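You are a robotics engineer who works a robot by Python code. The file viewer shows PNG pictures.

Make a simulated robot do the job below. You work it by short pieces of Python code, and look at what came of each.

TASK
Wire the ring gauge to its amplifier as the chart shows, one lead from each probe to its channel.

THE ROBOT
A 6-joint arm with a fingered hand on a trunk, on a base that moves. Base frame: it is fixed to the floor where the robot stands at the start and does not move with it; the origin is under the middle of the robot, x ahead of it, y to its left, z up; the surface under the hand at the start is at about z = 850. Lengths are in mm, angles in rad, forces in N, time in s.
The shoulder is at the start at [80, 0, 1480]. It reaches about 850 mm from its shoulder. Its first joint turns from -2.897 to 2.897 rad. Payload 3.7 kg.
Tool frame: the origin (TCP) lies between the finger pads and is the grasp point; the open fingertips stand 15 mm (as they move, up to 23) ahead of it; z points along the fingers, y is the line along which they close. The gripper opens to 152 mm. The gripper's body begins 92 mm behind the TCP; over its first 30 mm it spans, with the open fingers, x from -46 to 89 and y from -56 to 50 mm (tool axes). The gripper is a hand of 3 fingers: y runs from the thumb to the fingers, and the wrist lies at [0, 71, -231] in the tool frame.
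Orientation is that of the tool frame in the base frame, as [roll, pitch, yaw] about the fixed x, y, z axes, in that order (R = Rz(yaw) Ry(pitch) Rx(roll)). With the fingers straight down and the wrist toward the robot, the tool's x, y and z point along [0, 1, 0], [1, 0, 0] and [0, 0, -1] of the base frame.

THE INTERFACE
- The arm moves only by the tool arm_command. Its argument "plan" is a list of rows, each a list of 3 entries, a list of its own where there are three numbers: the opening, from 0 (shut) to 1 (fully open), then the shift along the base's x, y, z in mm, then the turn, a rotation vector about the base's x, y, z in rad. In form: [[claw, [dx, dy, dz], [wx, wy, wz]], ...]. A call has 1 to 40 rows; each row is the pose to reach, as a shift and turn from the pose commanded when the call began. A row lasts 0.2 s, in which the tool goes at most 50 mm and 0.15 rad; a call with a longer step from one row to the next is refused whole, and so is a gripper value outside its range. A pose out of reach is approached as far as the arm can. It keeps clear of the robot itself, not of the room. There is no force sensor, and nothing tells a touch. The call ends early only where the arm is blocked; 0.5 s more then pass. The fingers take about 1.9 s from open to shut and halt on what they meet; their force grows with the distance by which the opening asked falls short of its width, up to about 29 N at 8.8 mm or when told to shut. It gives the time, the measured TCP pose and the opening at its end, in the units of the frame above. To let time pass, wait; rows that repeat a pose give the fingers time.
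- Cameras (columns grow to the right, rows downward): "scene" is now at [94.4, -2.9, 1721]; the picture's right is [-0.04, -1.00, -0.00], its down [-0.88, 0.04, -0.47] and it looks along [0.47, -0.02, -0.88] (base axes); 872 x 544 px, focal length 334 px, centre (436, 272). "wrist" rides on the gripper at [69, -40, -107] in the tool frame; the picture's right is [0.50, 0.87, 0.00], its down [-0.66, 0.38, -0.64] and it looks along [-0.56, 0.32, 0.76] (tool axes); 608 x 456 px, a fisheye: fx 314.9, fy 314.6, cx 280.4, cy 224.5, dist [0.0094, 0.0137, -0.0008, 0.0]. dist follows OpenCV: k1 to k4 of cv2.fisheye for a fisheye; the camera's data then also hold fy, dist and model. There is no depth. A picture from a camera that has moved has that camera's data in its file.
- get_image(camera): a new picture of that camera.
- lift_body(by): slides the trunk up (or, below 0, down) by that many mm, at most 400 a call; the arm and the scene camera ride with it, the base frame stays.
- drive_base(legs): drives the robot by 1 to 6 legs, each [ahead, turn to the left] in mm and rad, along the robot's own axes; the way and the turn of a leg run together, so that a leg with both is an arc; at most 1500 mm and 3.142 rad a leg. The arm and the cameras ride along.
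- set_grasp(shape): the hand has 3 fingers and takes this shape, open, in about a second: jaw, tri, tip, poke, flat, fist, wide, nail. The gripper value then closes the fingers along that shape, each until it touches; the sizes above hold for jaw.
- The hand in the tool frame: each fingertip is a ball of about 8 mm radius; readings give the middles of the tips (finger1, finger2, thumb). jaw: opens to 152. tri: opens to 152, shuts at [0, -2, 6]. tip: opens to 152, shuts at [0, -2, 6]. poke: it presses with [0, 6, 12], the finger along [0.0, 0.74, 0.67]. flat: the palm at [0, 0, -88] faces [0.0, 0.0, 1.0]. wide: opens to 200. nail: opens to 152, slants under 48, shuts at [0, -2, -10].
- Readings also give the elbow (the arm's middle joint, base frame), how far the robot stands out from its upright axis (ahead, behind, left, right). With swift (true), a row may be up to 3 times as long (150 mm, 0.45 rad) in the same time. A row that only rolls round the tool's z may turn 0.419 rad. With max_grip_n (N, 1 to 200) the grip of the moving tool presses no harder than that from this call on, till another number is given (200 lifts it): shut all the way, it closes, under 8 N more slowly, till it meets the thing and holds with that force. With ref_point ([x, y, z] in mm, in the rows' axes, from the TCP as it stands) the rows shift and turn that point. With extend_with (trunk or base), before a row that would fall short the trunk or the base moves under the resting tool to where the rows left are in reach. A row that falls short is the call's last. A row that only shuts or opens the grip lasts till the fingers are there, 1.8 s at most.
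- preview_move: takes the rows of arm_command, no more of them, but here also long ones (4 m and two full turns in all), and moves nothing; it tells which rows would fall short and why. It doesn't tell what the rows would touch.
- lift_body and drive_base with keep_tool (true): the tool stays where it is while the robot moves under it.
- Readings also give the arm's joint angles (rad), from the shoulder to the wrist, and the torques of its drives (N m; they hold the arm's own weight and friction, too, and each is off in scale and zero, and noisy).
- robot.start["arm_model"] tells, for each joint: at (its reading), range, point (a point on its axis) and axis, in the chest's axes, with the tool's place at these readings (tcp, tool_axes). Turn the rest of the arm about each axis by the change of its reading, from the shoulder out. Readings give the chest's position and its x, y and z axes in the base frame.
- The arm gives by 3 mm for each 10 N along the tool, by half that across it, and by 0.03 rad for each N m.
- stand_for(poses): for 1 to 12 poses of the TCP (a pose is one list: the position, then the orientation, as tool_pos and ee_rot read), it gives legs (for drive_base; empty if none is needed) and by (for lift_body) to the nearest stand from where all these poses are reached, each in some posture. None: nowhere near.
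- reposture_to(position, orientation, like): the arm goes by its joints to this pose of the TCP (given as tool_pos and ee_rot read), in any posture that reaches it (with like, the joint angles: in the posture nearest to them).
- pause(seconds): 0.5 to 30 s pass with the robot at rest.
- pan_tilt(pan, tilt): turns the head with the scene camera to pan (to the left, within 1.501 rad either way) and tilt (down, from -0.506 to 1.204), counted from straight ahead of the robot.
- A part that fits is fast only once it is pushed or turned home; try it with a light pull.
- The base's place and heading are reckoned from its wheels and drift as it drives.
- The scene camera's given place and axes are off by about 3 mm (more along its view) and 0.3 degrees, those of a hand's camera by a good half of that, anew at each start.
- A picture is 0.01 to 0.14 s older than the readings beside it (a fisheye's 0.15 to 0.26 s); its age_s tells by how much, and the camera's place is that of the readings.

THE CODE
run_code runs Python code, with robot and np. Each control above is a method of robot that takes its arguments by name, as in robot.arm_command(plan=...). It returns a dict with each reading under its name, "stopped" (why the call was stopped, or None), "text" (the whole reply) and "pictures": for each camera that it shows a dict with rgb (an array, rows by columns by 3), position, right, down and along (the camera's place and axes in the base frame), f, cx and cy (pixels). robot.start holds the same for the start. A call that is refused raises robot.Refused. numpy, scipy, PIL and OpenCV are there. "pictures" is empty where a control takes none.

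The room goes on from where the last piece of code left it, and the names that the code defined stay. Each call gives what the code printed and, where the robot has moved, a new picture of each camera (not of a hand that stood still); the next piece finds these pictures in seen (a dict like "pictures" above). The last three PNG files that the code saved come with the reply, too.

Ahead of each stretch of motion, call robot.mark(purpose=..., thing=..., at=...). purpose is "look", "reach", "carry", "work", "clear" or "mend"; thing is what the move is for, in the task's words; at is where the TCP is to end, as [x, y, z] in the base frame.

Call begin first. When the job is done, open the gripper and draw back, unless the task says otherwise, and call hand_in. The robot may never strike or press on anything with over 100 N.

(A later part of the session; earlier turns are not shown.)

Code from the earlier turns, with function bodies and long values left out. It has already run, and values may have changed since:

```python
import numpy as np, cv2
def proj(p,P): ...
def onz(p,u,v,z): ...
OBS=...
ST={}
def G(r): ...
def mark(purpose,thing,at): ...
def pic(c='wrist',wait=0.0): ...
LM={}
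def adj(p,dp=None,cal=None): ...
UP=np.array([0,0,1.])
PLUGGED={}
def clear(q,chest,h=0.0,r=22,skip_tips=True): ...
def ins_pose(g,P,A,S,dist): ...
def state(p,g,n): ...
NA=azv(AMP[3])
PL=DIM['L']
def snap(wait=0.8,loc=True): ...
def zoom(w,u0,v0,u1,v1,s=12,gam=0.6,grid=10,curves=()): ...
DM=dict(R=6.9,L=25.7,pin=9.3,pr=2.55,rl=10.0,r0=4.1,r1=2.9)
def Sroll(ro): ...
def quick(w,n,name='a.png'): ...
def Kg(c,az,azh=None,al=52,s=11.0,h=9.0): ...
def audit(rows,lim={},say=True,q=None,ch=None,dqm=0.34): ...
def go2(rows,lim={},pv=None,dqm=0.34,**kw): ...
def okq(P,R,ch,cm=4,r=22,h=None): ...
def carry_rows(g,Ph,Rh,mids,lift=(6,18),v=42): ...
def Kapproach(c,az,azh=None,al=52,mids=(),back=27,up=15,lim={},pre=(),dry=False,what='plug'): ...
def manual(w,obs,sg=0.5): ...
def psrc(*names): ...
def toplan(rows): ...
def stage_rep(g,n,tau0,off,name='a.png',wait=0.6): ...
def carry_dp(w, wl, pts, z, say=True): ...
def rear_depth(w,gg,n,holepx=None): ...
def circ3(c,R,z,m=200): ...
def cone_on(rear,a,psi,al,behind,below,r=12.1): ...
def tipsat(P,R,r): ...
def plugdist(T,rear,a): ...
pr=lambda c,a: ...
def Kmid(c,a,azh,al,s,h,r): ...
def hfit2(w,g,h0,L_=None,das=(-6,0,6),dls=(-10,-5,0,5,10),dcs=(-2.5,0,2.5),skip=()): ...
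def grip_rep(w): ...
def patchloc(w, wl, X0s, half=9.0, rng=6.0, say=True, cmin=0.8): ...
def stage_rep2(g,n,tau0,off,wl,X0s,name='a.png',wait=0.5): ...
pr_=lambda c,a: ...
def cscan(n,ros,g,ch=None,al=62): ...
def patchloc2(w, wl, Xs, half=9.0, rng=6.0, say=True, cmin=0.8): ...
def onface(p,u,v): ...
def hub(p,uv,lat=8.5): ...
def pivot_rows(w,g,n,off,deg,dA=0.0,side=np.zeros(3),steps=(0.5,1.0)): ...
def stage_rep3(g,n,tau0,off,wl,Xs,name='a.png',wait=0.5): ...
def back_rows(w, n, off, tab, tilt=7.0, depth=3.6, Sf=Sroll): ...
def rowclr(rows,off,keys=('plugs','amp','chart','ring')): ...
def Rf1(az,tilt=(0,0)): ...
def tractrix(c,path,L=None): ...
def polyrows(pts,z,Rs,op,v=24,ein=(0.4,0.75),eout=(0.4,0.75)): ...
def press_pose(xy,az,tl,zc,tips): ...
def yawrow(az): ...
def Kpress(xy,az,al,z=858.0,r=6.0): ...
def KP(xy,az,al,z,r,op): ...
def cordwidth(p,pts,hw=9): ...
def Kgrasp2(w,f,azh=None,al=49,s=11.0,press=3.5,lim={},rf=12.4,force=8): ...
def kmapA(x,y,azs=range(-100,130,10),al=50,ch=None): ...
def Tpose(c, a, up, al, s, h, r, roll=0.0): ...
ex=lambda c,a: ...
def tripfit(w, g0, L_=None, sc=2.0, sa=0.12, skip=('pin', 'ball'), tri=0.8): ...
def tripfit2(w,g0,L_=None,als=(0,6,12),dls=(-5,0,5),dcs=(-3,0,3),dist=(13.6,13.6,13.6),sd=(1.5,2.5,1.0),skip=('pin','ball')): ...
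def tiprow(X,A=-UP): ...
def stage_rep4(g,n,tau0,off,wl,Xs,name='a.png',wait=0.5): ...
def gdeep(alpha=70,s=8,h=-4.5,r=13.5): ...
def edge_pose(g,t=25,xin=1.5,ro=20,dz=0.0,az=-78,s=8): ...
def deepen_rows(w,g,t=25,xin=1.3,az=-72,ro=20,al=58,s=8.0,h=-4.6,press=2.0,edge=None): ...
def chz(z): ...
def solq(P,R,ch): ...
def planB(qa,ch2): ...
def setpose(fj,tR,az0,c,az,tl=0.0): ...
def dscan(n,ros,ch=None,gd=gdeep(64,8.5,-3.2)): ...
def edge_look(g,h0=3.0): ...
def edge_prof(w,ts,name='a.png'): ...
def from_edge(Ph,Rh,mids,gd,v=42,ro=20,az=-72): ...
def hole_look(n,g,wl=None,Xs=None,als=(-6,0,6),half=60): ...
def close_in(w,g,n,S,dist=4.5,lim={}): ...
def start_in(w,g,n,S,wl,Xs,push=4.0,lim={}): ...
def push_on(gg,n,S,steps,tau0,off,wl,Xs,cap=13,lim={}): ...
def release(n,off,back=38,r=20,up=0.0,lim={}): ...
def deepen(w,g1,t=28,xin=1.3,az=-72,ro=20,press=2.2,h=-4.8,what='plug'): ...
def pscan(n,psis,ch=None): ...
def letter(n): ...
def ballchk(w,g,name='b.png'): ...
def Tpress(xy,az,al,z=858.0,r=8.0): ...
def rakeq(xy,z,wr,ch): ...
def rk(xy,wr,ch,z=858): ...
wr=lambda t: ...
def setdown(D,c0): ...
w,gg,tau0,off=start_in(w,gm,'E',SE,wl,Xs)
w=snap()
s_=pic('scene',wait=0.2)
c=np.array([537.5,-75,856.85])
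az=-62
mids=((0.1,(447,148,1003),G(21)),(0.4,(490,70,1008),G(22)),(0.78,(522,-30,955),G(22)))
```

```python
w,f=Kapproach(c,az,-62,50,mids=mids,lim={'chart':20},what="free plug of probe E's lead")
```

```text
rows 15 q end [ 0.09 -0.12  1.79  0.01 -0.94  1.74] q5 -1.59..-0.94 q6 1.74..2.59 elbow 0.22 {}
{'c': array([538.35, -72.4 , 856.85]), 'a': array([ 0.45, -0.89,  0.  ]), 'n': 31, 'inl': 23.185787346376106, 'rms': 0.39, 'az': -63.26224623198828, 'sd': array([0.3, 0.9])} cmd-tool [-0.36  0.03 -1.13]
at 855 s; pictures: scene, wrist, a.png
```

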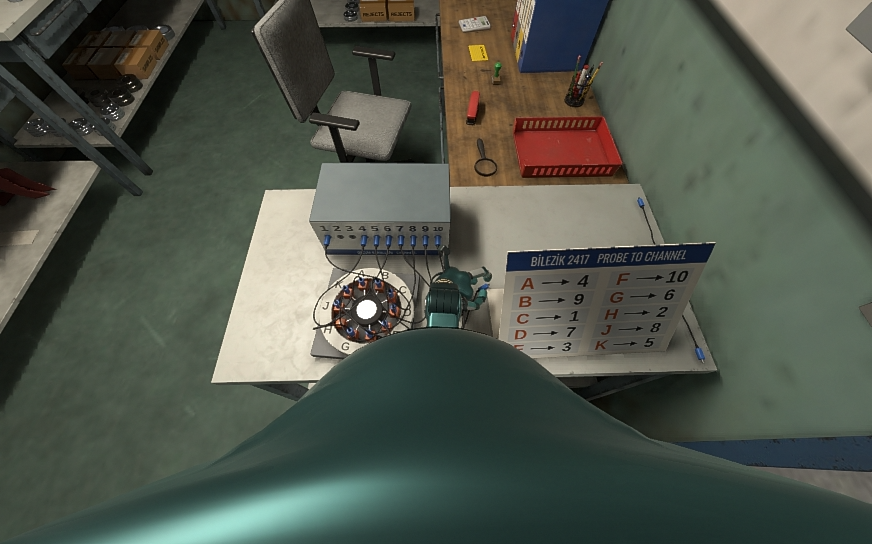

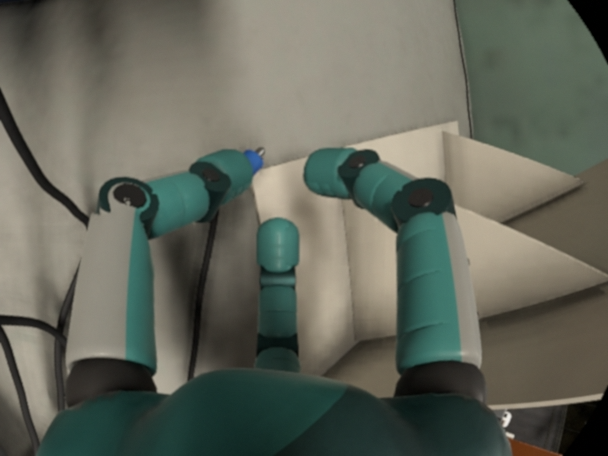

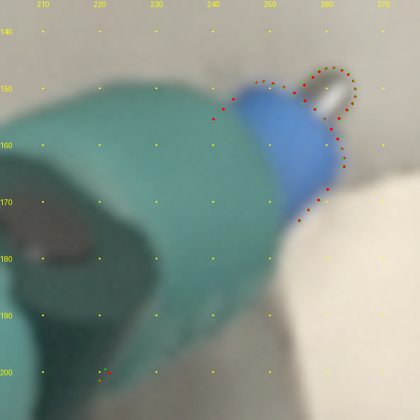

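```python
pa=adj(w)
zoom(w,225,135,325,235,s=8,gam=1.3,grid=10).save('b.png')
for uv in [(252,174),(256,195),(261,220),(280,166),(305,159),(457,122),(341,200),(353,340)]: print(uv,np.round(onz(pa,*uv,852),1))
print(DM,PL)
```

```text
(252, 174) [534.3 -83.7 852. ]
(256, 195) [521.  -83.4 852. ]
(261, 220) [504.5 -83.3 852. ]
(280, 166) [ 533.9 -107.1  852. ]
(305, 159) [ 533.6 -131.4  852. ]
(457, 122) [ 528.  -505.6  852. ]
(341, 200) [ 492.9 -165.2  852. ]
(353, 340) [ 349.4 -161.8  852. ]
{'R': 6.85, 'L': 25.7, 'pin': 9.55, 'pr': 2.55, 'rl': 10.0, 'r0': 4.0, 'r1': 2.85} 25.45
at 855 s; pictures: b.png
```

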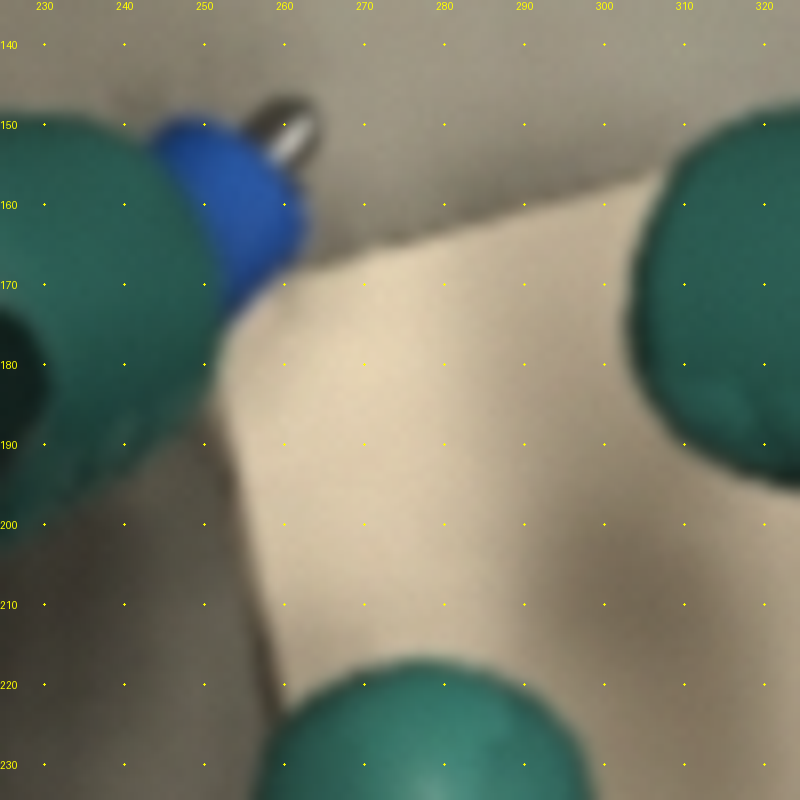

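```python
f['c']=f['c']+np.cross(UP,f['a'])*0.8
w,f2,g=Kgrasp2(w,f,azh=-65,al=51,s=10.8,press=3.5,rf=13.8,force=7,lim={'chart':18})
```

```text
rows 6 q end [ 0.11 -0.06  1.57 -0.04 -0.77  1.79] q5 -0.89..-0.77 q6 1.77..1.80 elbow 0.29 {'table': (9, 24, 4)}
cmd-tool [-1.95 -0.21 -3.75] c [539.94 -71.74 856.85] az -63.1 n 44 rms 0.49 fingers [  4.56   1.65  18.54  -2.97 -12.62   3.61  -2.14  12.51   3.72] s=10.3 h=3.7
gap 19.9 r [ 9.01 15.18 13.7 ] z [0.5 4.2 4.3] half 12.57
at 856 s; pictures: scene, wrist, a.png
```

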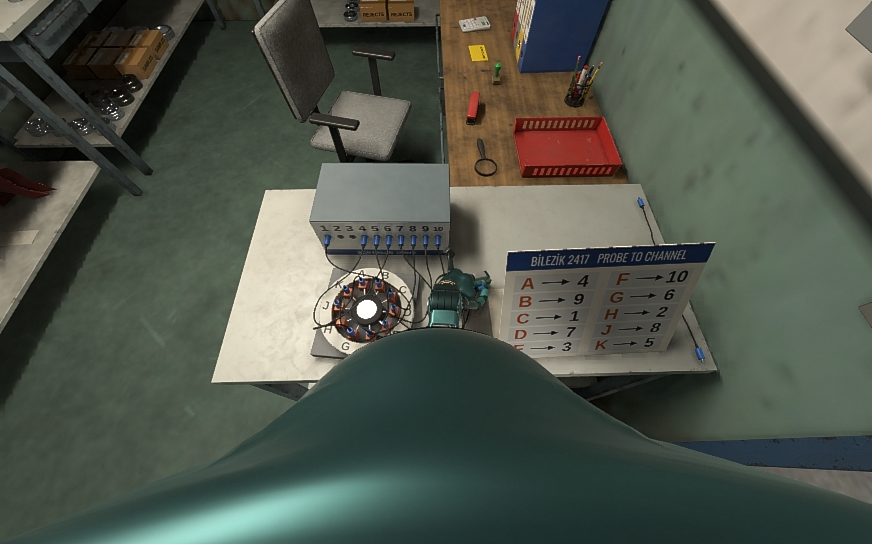

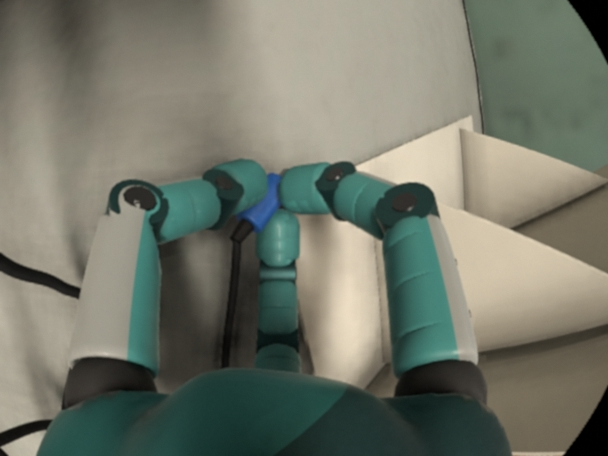

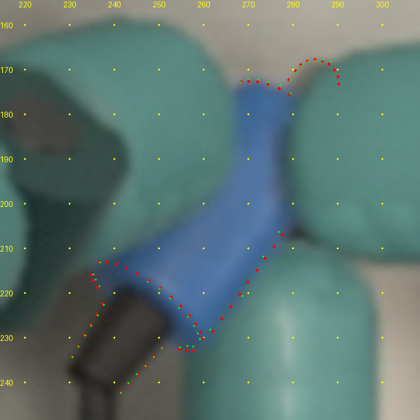

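```python
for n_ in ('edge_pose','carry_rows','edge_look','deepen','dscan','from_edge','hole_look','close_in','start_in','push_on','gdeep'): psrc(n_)
gd=gdeep(62,8,-2.3)
dscan('s3',(-60,-50,-45,-40,-35,-30,-20,-10),gd=gd)
```

```text
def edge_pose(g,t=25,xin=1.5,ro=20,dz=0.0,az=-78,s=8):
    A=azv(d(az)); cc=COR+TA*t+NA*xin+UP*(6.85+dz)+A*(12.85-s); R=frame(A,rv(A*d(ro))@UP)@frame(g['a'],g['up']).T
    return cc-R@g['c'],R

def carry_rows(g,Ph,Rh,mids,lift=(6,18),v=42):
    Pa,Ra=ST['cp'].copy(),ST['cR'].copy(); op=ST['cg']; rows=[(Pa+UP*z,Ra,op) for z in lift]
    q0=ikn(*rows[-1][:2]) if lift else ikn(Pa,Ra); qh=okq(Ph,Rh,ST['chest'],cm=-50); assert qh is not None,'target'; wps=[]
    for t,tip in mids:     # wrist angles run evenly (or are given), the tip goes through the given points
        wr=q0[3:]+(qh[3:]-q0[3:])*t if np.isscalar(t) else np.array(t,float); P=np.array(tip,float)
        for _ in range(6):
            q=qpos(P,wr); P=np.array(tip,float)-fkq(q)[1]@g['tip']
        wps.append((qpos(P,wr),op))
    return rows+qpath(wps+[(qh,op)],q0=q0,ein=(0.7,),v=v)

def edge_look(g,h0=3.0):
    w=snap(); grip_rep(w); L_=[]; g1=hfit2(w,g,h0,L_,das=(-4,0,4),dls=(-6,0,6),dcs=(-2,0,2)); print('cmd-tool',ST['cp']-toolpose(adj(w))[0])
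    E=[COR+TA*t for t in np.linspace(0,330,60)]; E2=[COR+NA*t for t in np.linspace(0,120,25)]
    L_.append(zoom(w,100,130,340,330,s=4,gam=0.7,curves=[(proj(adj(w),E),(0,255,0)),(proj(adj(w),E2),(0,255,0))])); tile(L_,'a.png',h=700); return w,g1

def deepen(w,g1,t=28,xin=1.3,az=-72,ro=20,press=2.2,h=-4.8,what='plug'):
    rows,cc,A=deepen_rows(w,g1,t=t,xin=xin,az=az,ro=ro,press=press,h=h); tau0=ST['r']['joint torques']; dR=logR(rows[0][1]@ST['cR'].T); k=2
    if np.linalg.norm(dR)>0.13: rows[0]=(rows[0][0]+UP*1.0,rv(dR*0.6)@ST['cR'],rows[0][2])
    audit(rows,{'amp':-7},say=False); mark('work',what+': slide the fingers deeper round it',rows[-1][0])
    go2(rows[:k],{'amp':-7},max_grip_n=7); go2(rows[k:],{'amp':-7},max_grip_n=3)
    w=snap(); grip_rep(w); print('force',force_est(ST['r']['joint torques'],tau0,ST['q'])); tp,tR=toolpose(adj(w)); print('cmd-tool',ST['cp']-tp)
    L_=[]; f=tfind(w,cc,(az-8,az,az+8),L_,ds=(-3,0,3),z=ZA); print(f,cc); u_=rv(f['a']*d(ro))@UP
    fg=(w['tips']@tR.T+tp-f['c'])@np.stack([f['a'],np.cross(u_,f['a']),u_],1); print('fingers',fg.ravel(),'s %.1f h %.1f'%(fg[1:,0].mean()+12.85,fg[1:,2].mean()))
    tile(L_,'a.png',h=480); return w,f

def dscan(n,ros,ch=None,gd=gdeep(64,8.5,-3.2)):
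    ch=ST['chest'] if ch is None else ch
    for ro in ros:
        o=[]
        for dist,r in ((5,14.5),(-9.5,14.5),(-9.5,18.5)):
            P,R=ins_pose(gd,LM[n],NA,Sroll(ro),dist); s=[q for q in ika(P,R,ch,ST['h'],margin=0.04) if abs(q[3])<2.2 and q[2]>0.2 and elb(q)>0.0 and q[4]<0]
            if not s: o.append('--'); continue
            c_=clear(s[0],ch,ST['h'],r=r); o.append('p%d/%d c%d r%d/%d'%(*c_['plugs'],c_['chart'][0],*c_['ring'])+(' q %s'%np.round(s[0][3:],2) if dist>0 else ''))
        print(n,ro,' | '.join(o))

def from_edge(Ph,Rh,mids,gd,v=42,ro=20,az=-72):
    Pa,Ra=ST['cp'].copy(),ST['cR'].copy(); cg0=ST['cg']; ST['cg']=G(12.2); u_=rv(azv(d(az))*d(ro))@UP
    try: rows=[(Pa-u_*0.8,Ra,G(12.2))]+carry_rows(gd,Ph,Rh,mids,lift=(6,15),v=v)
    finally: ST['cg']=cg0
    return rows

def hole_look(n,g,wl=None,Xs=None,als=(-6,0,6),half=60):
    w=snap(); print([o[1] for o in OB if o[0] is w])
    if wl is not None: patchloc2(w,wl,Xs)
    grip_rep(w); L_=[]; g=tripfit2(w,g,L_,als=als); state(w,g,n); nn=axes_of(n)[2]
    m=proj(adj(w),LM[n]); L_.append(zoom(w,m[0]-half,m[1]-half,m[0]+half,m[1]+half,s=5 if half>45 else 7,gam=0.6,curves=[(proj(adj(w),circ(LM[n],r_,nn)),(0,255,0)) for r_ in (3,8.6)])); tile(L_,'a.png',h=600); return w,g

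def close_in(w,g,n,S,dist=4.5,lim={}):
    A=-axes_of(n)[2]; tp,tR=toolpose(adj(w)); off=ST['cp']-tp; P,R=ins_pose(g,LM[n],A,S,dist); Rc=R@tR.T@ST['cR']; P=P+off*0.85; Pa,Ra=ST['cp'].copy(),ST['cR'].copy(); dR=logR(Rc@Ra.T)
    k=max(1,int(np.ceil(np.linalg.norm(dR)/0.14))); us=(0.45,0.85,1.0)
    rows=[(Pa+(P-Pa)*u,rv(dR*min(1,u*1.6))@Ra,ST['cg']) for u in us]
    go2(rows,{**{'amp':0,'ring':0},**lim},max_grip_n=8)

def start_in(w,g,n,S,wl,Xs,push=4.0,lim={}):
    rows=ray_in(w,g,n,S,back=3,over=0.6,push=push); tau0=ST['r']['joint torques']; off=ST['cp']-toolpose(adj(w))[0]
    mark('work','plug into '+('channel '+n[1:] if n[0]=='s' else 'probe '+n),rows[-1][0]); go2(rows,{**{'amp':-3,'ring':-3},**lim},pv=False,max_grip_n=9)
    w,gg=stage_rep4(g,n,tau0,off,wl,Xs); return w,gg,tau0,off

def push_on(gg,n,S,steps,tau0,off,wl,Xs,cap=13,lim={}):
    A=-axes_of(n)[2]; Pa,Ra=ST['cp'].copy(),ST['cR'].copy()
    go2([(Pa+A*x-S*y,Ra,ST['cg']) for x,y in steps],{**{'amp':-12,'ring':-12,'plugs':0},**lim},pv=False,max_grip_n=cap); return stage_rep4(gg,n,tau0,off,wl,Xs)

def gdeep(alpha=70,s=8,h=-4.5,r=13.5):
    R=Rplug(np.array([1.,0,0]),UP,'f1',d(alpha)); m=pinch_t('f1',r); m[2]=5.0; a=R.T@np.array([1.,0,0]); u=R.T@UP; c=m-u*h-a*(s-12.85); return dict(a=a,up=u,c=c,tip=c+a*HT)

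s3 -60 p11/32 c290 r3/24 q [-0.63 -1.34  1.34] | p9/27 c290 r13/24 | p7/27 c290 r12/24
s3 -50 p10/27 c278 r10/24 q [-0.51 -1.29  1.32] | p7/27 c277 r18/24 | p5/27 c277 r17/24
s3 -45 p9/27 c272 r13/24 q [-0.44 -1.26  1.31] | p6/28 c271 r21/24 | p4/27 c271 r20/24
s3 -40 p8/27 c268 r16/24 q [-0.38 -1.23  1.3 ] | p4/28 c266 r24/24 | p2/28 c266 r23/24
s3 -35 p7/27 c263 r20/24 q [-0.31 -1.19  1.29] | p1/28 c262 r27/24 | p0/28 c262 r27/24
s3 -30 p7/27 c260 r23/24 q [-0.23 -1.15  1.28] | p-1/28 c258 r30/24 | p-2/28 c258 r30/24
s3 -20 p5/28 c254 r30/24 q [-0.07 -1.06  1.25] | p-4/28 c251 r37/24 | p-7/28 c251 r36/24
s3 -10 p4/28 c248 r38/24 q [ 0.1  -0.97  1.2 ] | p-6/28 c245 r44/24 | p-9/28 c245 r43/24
at 856 s; pictures: none, as the robot has not moved
```

```python
Ph,Rh=edge_pose(g,t=28,xin=1.0,ro=22,az=-69,dz=8,s=9)
rows=carry_rows(g,Ph,Rh,[(0.2,(566,-88,930)),(0.55,(602,-48,1020)),(0.88,(645,-2,1036))],v=36)
mark('carry',"free plug of probe E's lead, by the amplifier's edge",Ph)
go2(rows,{'table':-3,'chart':18},max_grip_n=7)
w,g1=edge_look(g); edge_prof(w,None,'b.png')
```

```text
rows 11 q end [-0.2   0.17  1.82 -0.33 -0.95  2.32] q5 -0.95..-0.79 q6 1.78..2.32 elbow 0.31 {'amp': (7, 27, 10), 'table': (15, 24, 0)}
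gap 16.1 r [12.88 15.84 14.  ] z [3.9 6.6 5.1] half 12.86
scores [(31.7, 50), (30.9, 50), (30.9, 50), (30.8, 50), (30.6, 50), (30.5, 50)]
c [-7.63 -3.54  9.58] a [0.58 0.29 0.76] tip [ 5.3   2.98 26.67] rms 0.54 47 alpha 49.7 fing [  9.44   0.91  19.89  -2.65 -12.69   2.04  -2.05  12.96   3.95]
   sd [0.8 1.2]
cmd-tool [-1.09 -1.34 -1.32]
camera [ -0.1   90.15 147.75]
at 860 s; pictures: scene, wrist, a.png, b.png
```

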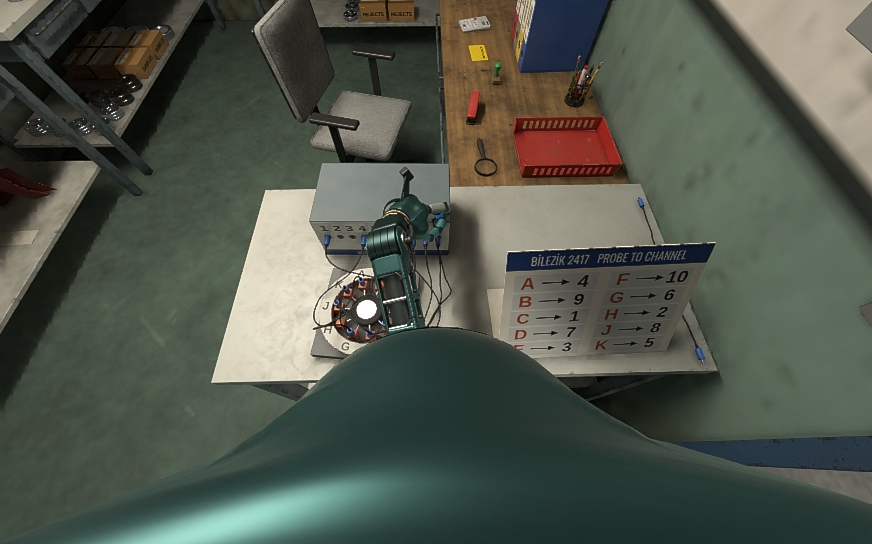

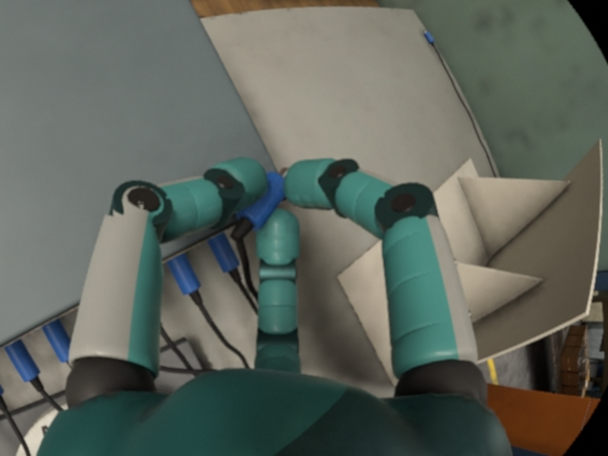

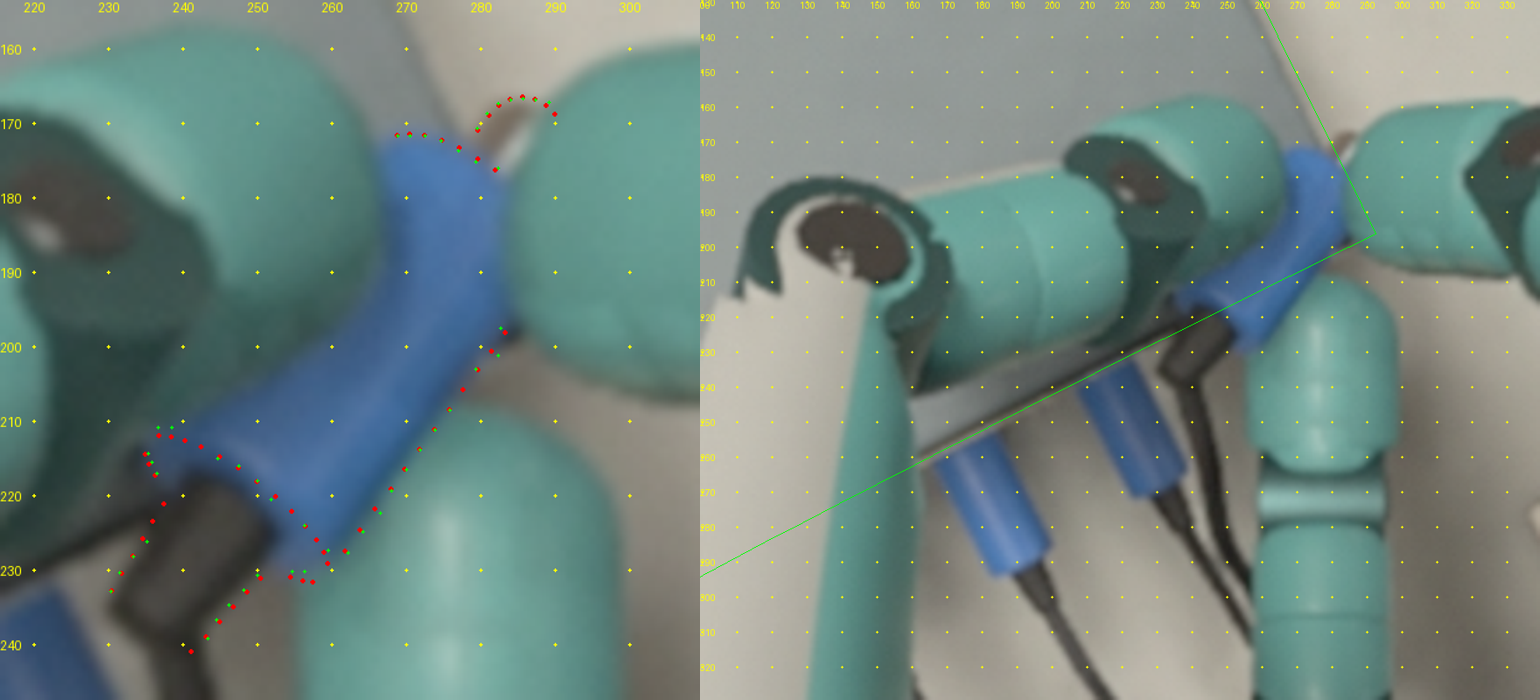

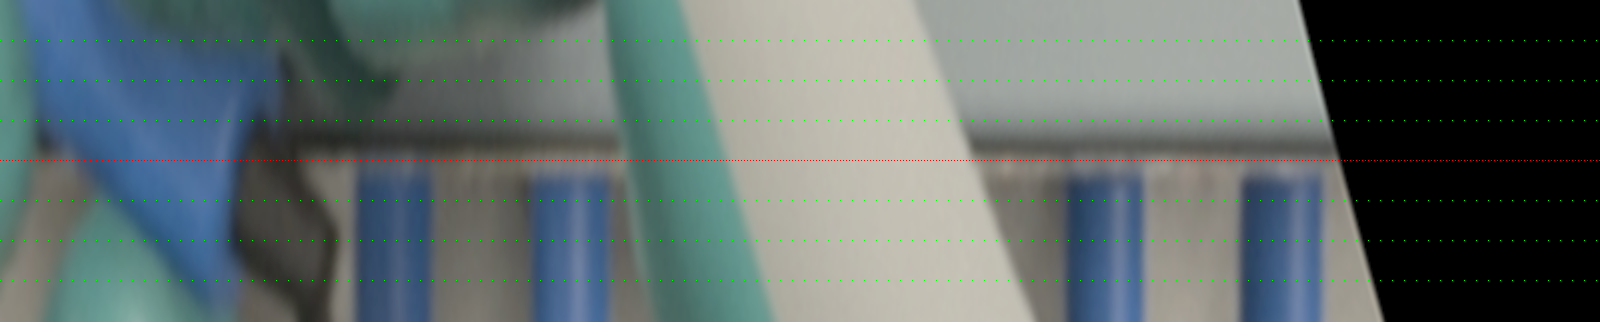

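```python
w,f=deepen(w,g1,t=28,xin=1.8,ro=23,h=-5.3,az=-71,what="free plug of probe E's lead")
```

```text
rows 2 q end [-0.2   0.17  1.8  -0.34 -0.94  2.37] q5 -0.95..-0.94 q6 2.37..2.37 elbow 0.56 {'amp': (2, 27, 1)}
rows 5 q end [-0.27  0.16  1.68 -0.6  -0.83  2.51] q5 -0.92..-0.83 q6 2.39..2.51 elbow 0.55 {'amp': (-5, 22, 4)}
gap 16.4 r [12.4  15.59 14.7 ] z [5.5 5.  6.1] half 13.22
force [ 2.32 -0.2  -7.55]
cmd-tool [ 0.78 -1.38 -4.5 ]
{'c': array([ 653.9 ,   39.05, 1016.85]), 'a': array([ 0.33, -0.94,  0.  ]), 'n': 43, 'inl': 35.86594536947686, 'rms': 0.42, 'az': -70.4690312032013, 'sd': array([0.2, 0.4])} [ 655.59   37.52 1016.85]
fingers [  7.03  -0.56  13.52  -3.65 -13.7   -3.15  -2.71  12.72  -3.73] s 9.7 h -3.4
at 862 s; pictures: scene, wrist, a.png
```

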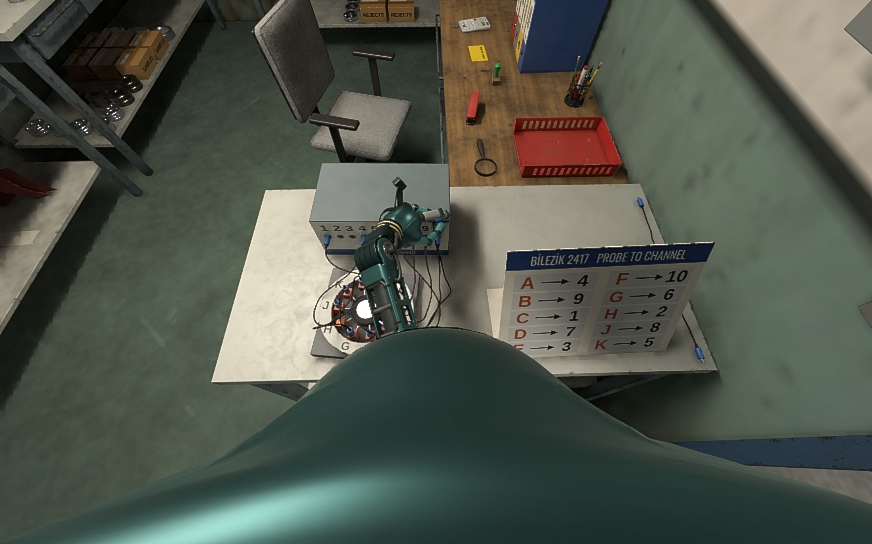

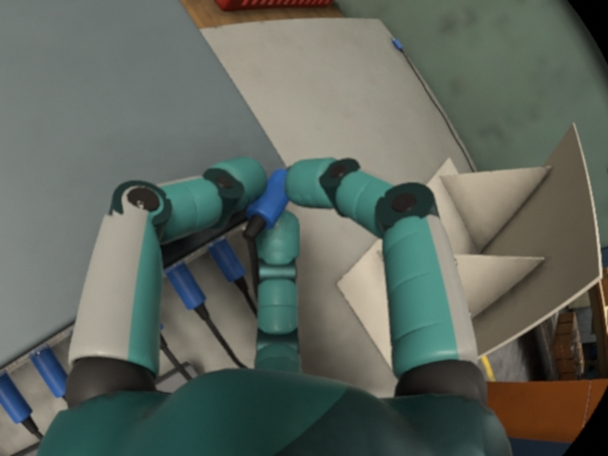

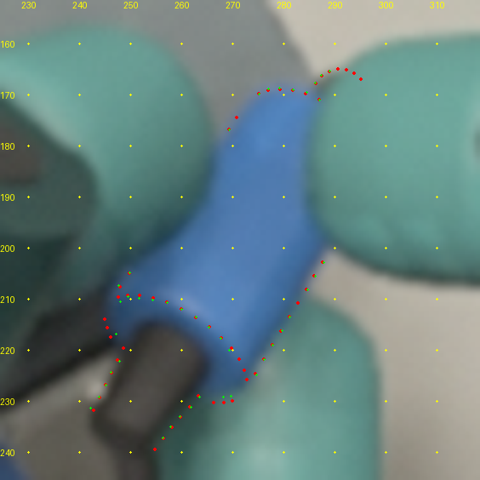

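```python
gd=gdeep(62,8,-2.3); S3=Sroll(-45)
print(LM['s3'],LM['s2'],LM['s4'])
Ph,Rh=ins_pose(gd,LM['s3'],NA,S3,15)
rows=from_edge(Ph,Rh,[(0.12,(640,35,1045)),(0.45,(622,125,1050)),(0.8,(624,228,1015)),(0.97,(640,264,962))],gd,ro=23,az=-71)
audit(rows,{'amp':-8}); 
mark('carry',"plug of probe E's lead to channel 3",Ph)
go2(rows,{'amp':-8},max_grip_n=8)
w,g=hole_look('s3',gd)
```

```text
[665.71 266.49 944.11] [667.9  298.36 944.11] [663.53 234.61 944.11]
rows 18 q end [-0.74  0.29  1.33 -0.45 -1.28  1.32] q5 -1.28..-0.82 q6 1.32..2.52 elbow 0.44 {'amp': (-5, 22, 0), 'ring': (10, 24, 17), 'plugs': (13, 27, 17)}
rows 18 q end [-0.74  0.29  1.33 -0.45 -1.28  1.32] q5 -1.28..-0.82 q6 1.32..2.52 elbow 0.44 {'amp': (-5, 22, 0), 'ring': (10, 24, 17), 'plugs': (13, 27, 17)}
['s2']
gap 15.2 r [10.42 15.9  13.91] z [4.  4.8 5. ] half 13.17
scores [(29.4, 63), (29.3, 63), (29.3, 63), (29.3, 63), (29.2, 63), (29.2, 63)]
c [-3.47 -0.75  7.93] a [0.4  0.23 0.89] tip [ 5.44  4.34 27.85] rms 0.41 34 alpha 62.7 fing [  2.83   1.43  14.07  -4.7  -12.93  -2.22  -4.02  13.38  -1.44]
[1.2 1.3]
tip: depth -15.34  right 2.05  down/near 0.33 | tilt 0.4 0.6 deg | cmd-tool [-0.34  0.52  0.31]
at 866 s; pictures: scene, wrist, a.png
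```

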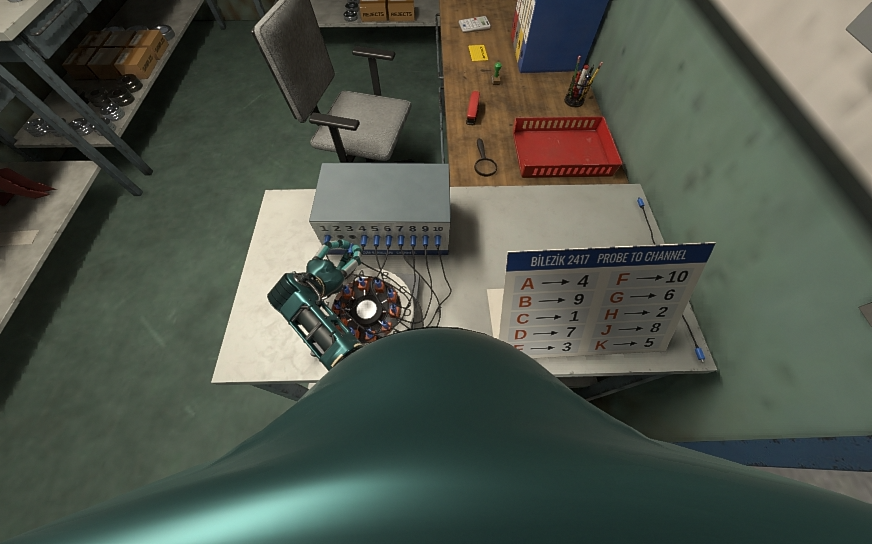

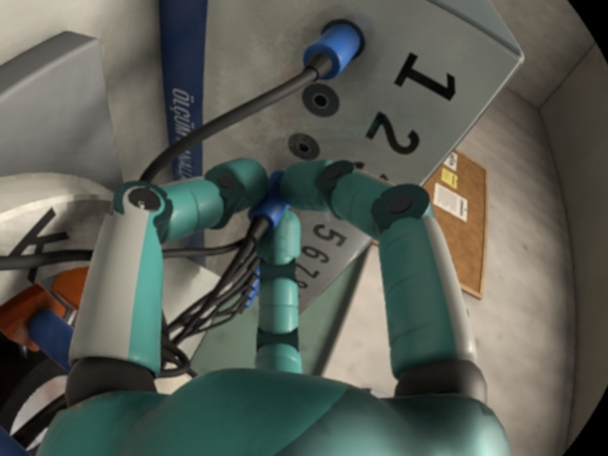

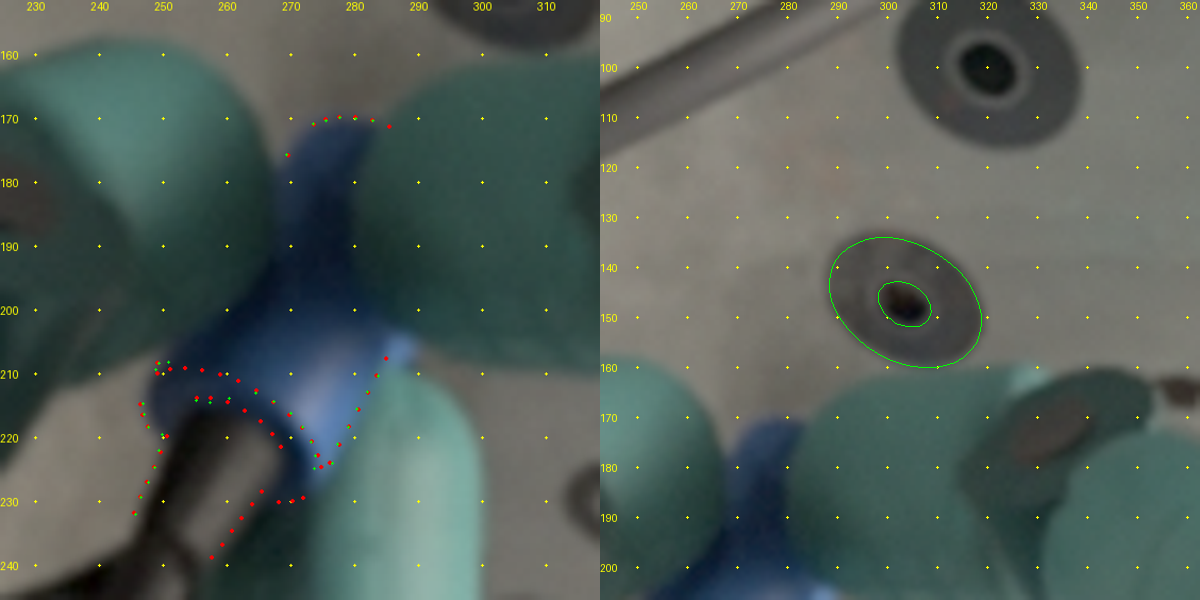

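```python
manual(w,{'s3':(303.5,147.0)},sg=0.3); state(w,g,'s3')
wl=w; Xs=[(LM['s3']+UP*30,-NA),(LM['s2']+UP*30,-NA),(LM['s1']+UP*30,-NA)]
close_in(w,g,'s3',S3)
w,g=hole_look('s3',g,wl,Xs,als=(-3,0,4),half=40)
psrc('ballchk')
```

```text
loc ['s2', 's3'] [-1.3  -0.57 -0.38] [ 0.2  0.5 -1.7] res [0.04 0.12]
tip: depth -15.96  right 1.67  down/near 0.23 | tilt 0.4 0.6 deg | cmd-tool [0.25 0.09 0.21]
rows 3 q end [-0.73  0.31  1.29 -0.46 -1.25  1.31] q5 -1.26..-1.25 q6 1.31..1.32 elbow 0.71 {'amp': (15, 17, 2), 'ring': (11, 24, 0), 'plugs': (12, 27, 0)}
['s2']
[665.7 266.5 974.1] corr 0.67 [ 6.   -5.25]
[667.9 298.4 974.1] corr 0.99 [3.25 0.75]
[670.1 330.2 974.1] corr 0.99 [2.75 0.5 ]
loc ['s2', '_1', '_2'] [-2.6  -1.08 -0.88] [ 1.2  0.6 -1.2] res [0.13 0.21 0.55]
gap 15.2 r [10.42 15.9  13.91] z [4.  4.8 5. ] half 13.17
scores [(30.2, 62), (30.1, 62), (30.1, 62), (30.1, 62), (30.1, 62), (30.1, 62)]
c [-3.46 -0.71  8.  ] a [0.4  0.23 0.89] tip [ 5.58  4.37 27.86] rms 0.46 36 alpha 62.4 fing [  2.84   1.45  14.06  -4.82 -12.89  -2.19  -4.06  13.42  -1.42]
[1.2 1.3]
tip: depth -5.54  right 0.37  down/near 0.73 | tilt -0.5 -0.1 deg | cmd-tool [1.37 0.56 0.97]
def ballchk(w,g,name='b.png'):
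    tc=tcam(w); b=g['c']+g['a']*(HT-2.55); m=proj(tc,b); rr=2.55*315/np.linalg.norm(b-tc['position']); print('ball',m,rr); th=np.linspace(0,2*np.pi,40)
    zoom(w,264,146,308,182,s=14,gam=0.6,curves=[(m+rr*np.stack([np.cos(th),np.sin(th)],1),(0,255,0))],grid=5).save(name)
at 867 s; pictures: scene, wrist, a.png
```

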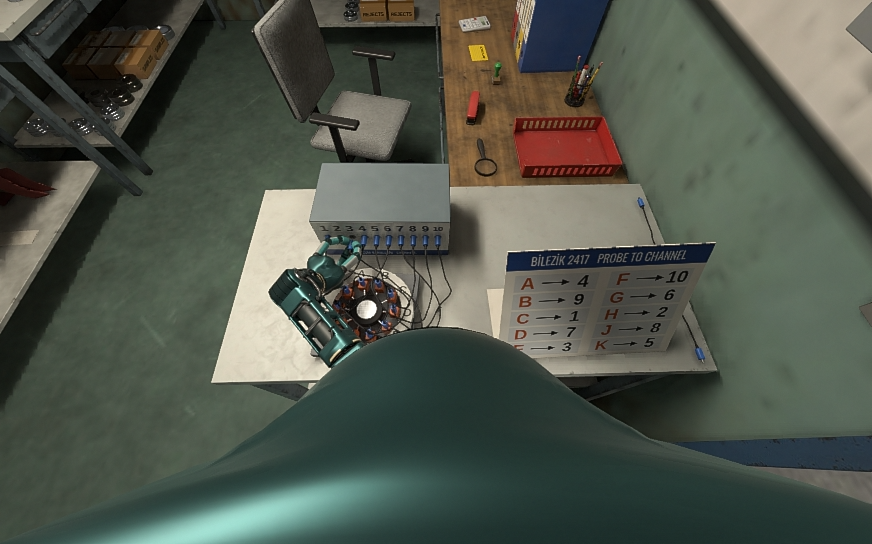

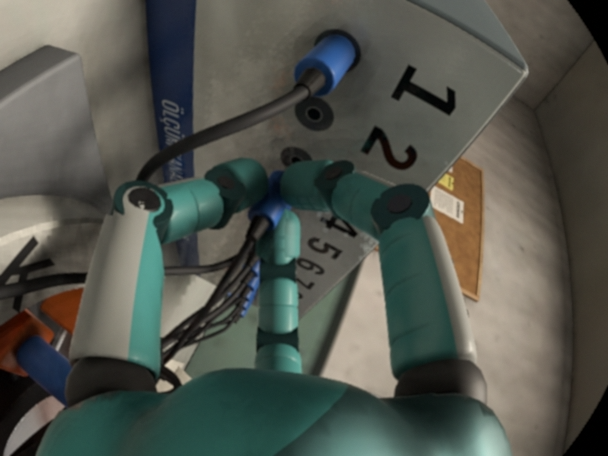

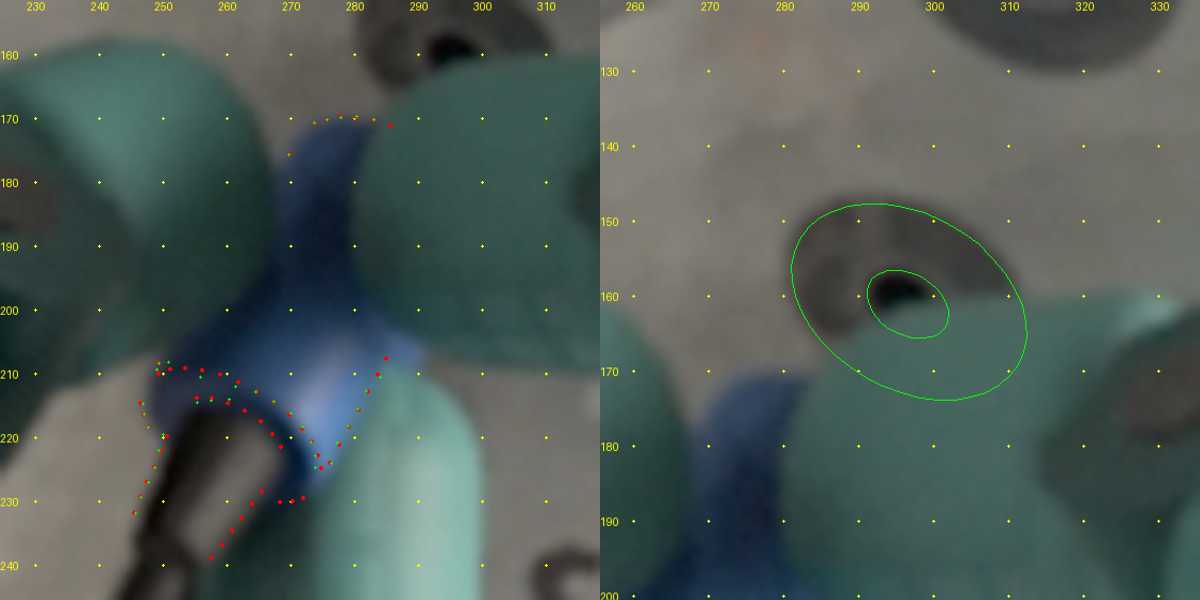

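```python
m=proj(adj(w),LM['s3']); print(m)
manual(w,{'s3':(m[0]-0.3,m[1]-0.6)},sg=0.25); state(w,g,'s3')
wl=w; Xs=[(LM['s2']+UP*30,-NA),(LM['s1']+UP*30,-NA)]
w,gg,tau0,off=start_in(w,g,'s3',S3,wl,Xs)
```

```text
[296.52 161.12]
loc ['s2', 's3'] [-3.28 -0.43 -0.82] [-0.4  0.8 -1.5] res [0.28 0.2 ]
tip: depth -6.30  right -0.18  down/near 0.50 | tilt -0.5 -0.1 deg | cmd-tool [ 2.09 -0.05  0.75]
ray [ 0.61 -0.79 -0.1 ] turn [ 0.3  0.1 -0.5]
rows 5 q end [-0.7   0.34  1.24 -0.45 -1.23  1.31] q5 -1.24..-1.23 q6 1.31..1.32 elbow 0.75 {'amp': (2, 17, 4), 'ring': (19, 24, 0), 'plugs': (7, 28, 4)}
dp [-1.37 -0.78 -1.01] force [ 3.7   1.28 -0.28] lag [2.79 1.23 0.62]
gap 14.4 r [ 9.44 15.9  12.33] z [4.  4.8 4.8] half 12.58
fingers from hole [-16.9  -10.11  -9.81 -24.02   9.89  -8.07 -23.04  -9.18   8.32]
scores [(26.7, 62), (26.7, 62), (26.6, 62), (26.5, 62), (26.5, 62), (26.5, 62)]
c [-4.39 -0.39  8.56] a [0.4  0.23 0.89] tip [ 4.63  4.74 28.42] rms 0.39 30 alpha 62.4 fing [  2.15   0.8   13.97  -4.99 -12.15  -1.35  -3.97  12.92   0.45]
[1.2 2.3]
slip 0.2
tip: depth 3.35  right 0.28  down/near -0.45 | tilt -0.1 0.0 deg | cmd-tool [ 4.8  -1.47  0.13]
at 868 s; pictures: scene, wrist, a.png
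```

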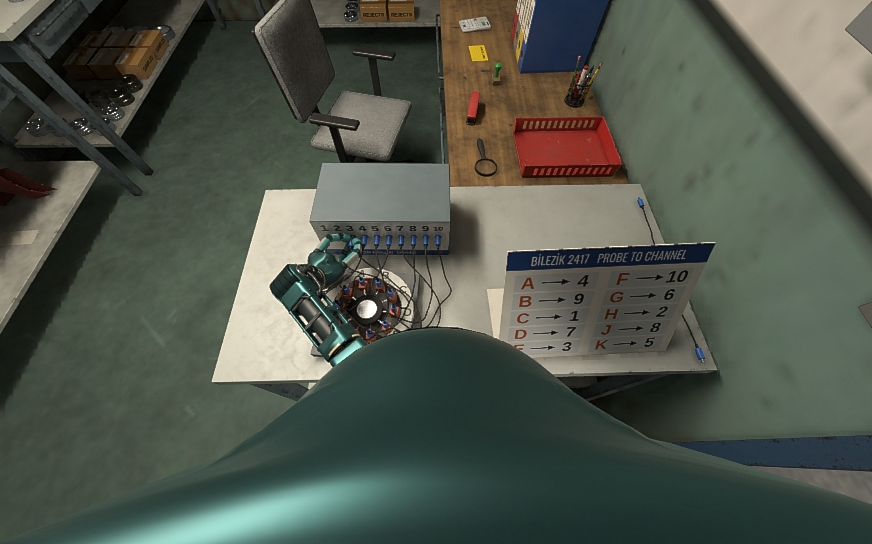

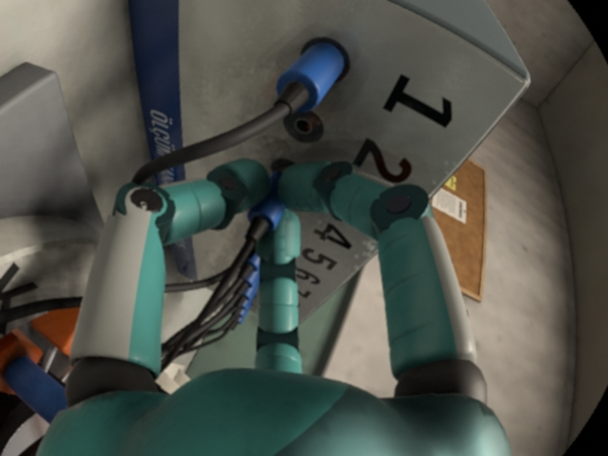

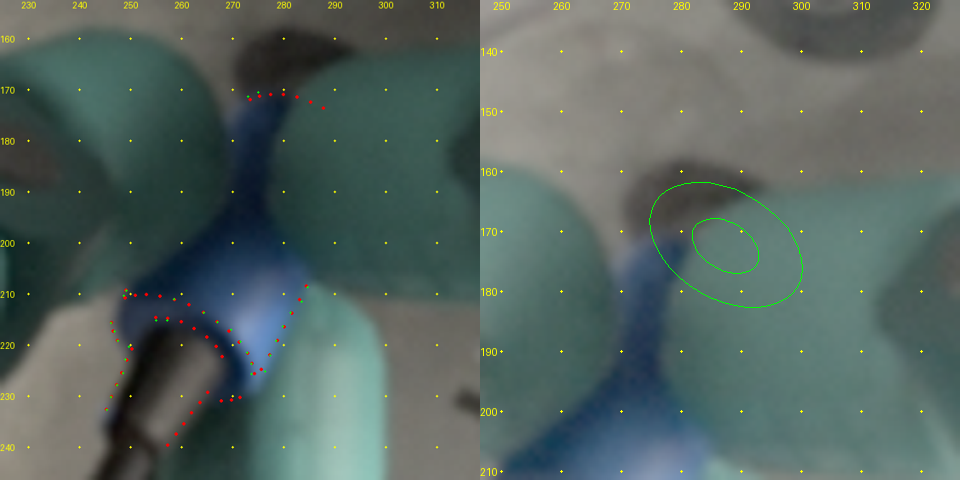

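```python
w,gg=push_on(gg,'s3',S3,((2.5,.6),(6,1),(10,1)),tau0,off,wl,Xs,cap=13)
```

```text
rows 3 q end [-0.68  0.37  1.2  -0.44 -1.21  1.29] q5 -1.22..-1.21 q6 1.29..1.30 elbow 0.77 {'amp': (-8, 17, 2), 'ring': (23, 24, 0), 'plugs': (4, 28, 2)}
dp [-0.43 -2.41 -0.24] force [10.51  2.85  1.  ] lag [ 2.99 -0.43  2.3 ]
gap 14.4 r [10.22 15.13 12.33] z [2.9 5.  4.8] half 12.08
fingers from hole [ -7.68  -9.29 -11.01 -14.16  11.75  -8.09 -13.23  -6.83   7.34]
scores [(24.6, 63), (24.6, 63), (24.5, 63), (24.5, 63), (24.5, 63), (24.5, 63)]
c [-4.42 -0.69  7.44] a [0.39 0.23 0.89] tip [ 4.4   4.36 27.39] rms 0.45 29 alpha 63.0 fing [  2.5    1.51  14.89  -3.81 -11.39  -2.06  -2.91  12.67   0.05]
[1.2 2.4]
slip -1.1
tip: depth 12.07  right 2.40  down/near -1.36 | tilt 0.4 0.4 deg | cmd-tool [ 5.11  0.17 -1.55]
at 869 s; pictures: scene, wrist, a.png
```

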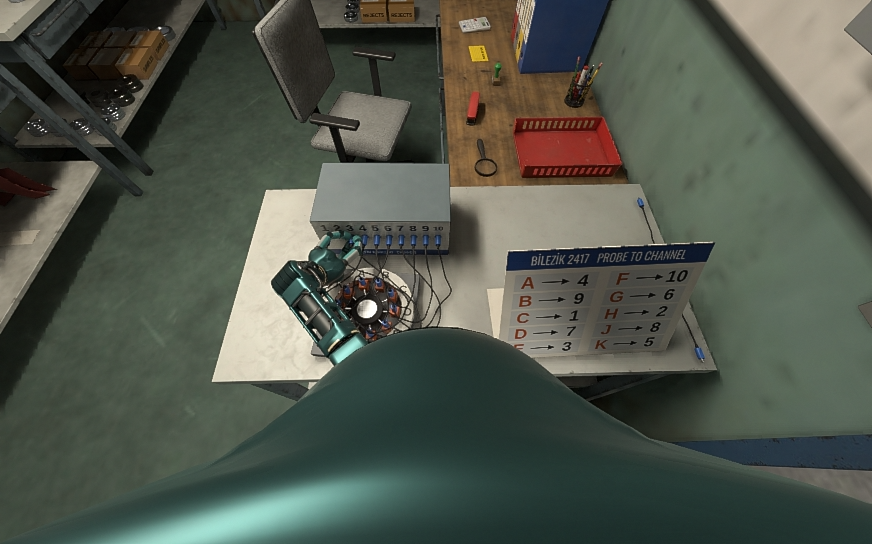

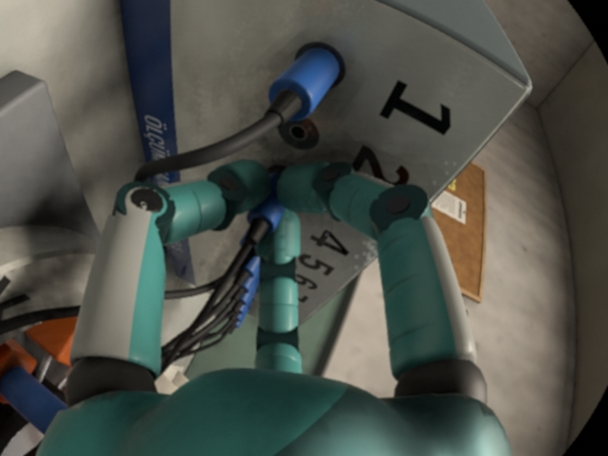

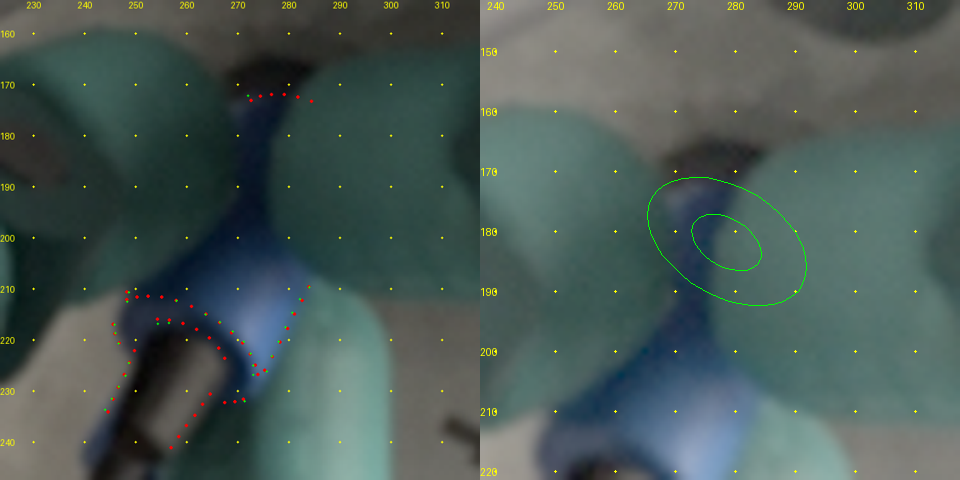

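```python
Xs=[(LM['s1']+UP*30,-NA)]
w,gg=push_on(gg,'s3',S3,((2.2,0),(4.2,-0.3)),tau0,off,wl,Xs,cap=14,lim={'amp':-14})
```

```text
rows 2 q end [-0.67  0.38  1.17 -0.44 -1.19  1.29] q5 -1.19..-1.19 q6 1.29..1.29 elbow 0.80 {'amp': (-12, 17, 1), 'ring': (29, 25, 0), 'plugs': (4, 28, 0)}
dp [ 0.05 -0.03 -0.89] force [18.11  2.16  1.52] lag [7.63 0.93 1.62]
gap 14.7 r [ 9.04 15.13 12.33] z [3.1 5.  4.8] half 12.08
fingers from hole [ -8.48 -10.39  -9.37 -14.59  10.17  -7.65 -13.71  -8.37   7.82]
scores [(26.4, 63), (26.3, 63), (26.3, 63), (26.2, 63), (26.2, 63), (26.2, 63)]
c [-4.95 -1.05  7.35] a [0.39 0.21 0.89] tip [ 3.88  3.71 27.37] rms 0.42 35 alpha 63.4 fing [  2.43   1.9   14.28  -3.56 -11.4   -1.56  -2.4   12.65   0.57]
[1.1 1.9]
slip -0.4
tip: depth 11.24  right 1.09  down/near -0.14 | tilt 0.2 1.3 deg | cmd-tool [ 9.64 -1.5  -0.87]
at 870 s; pictures: scene, wrist, a.png
```

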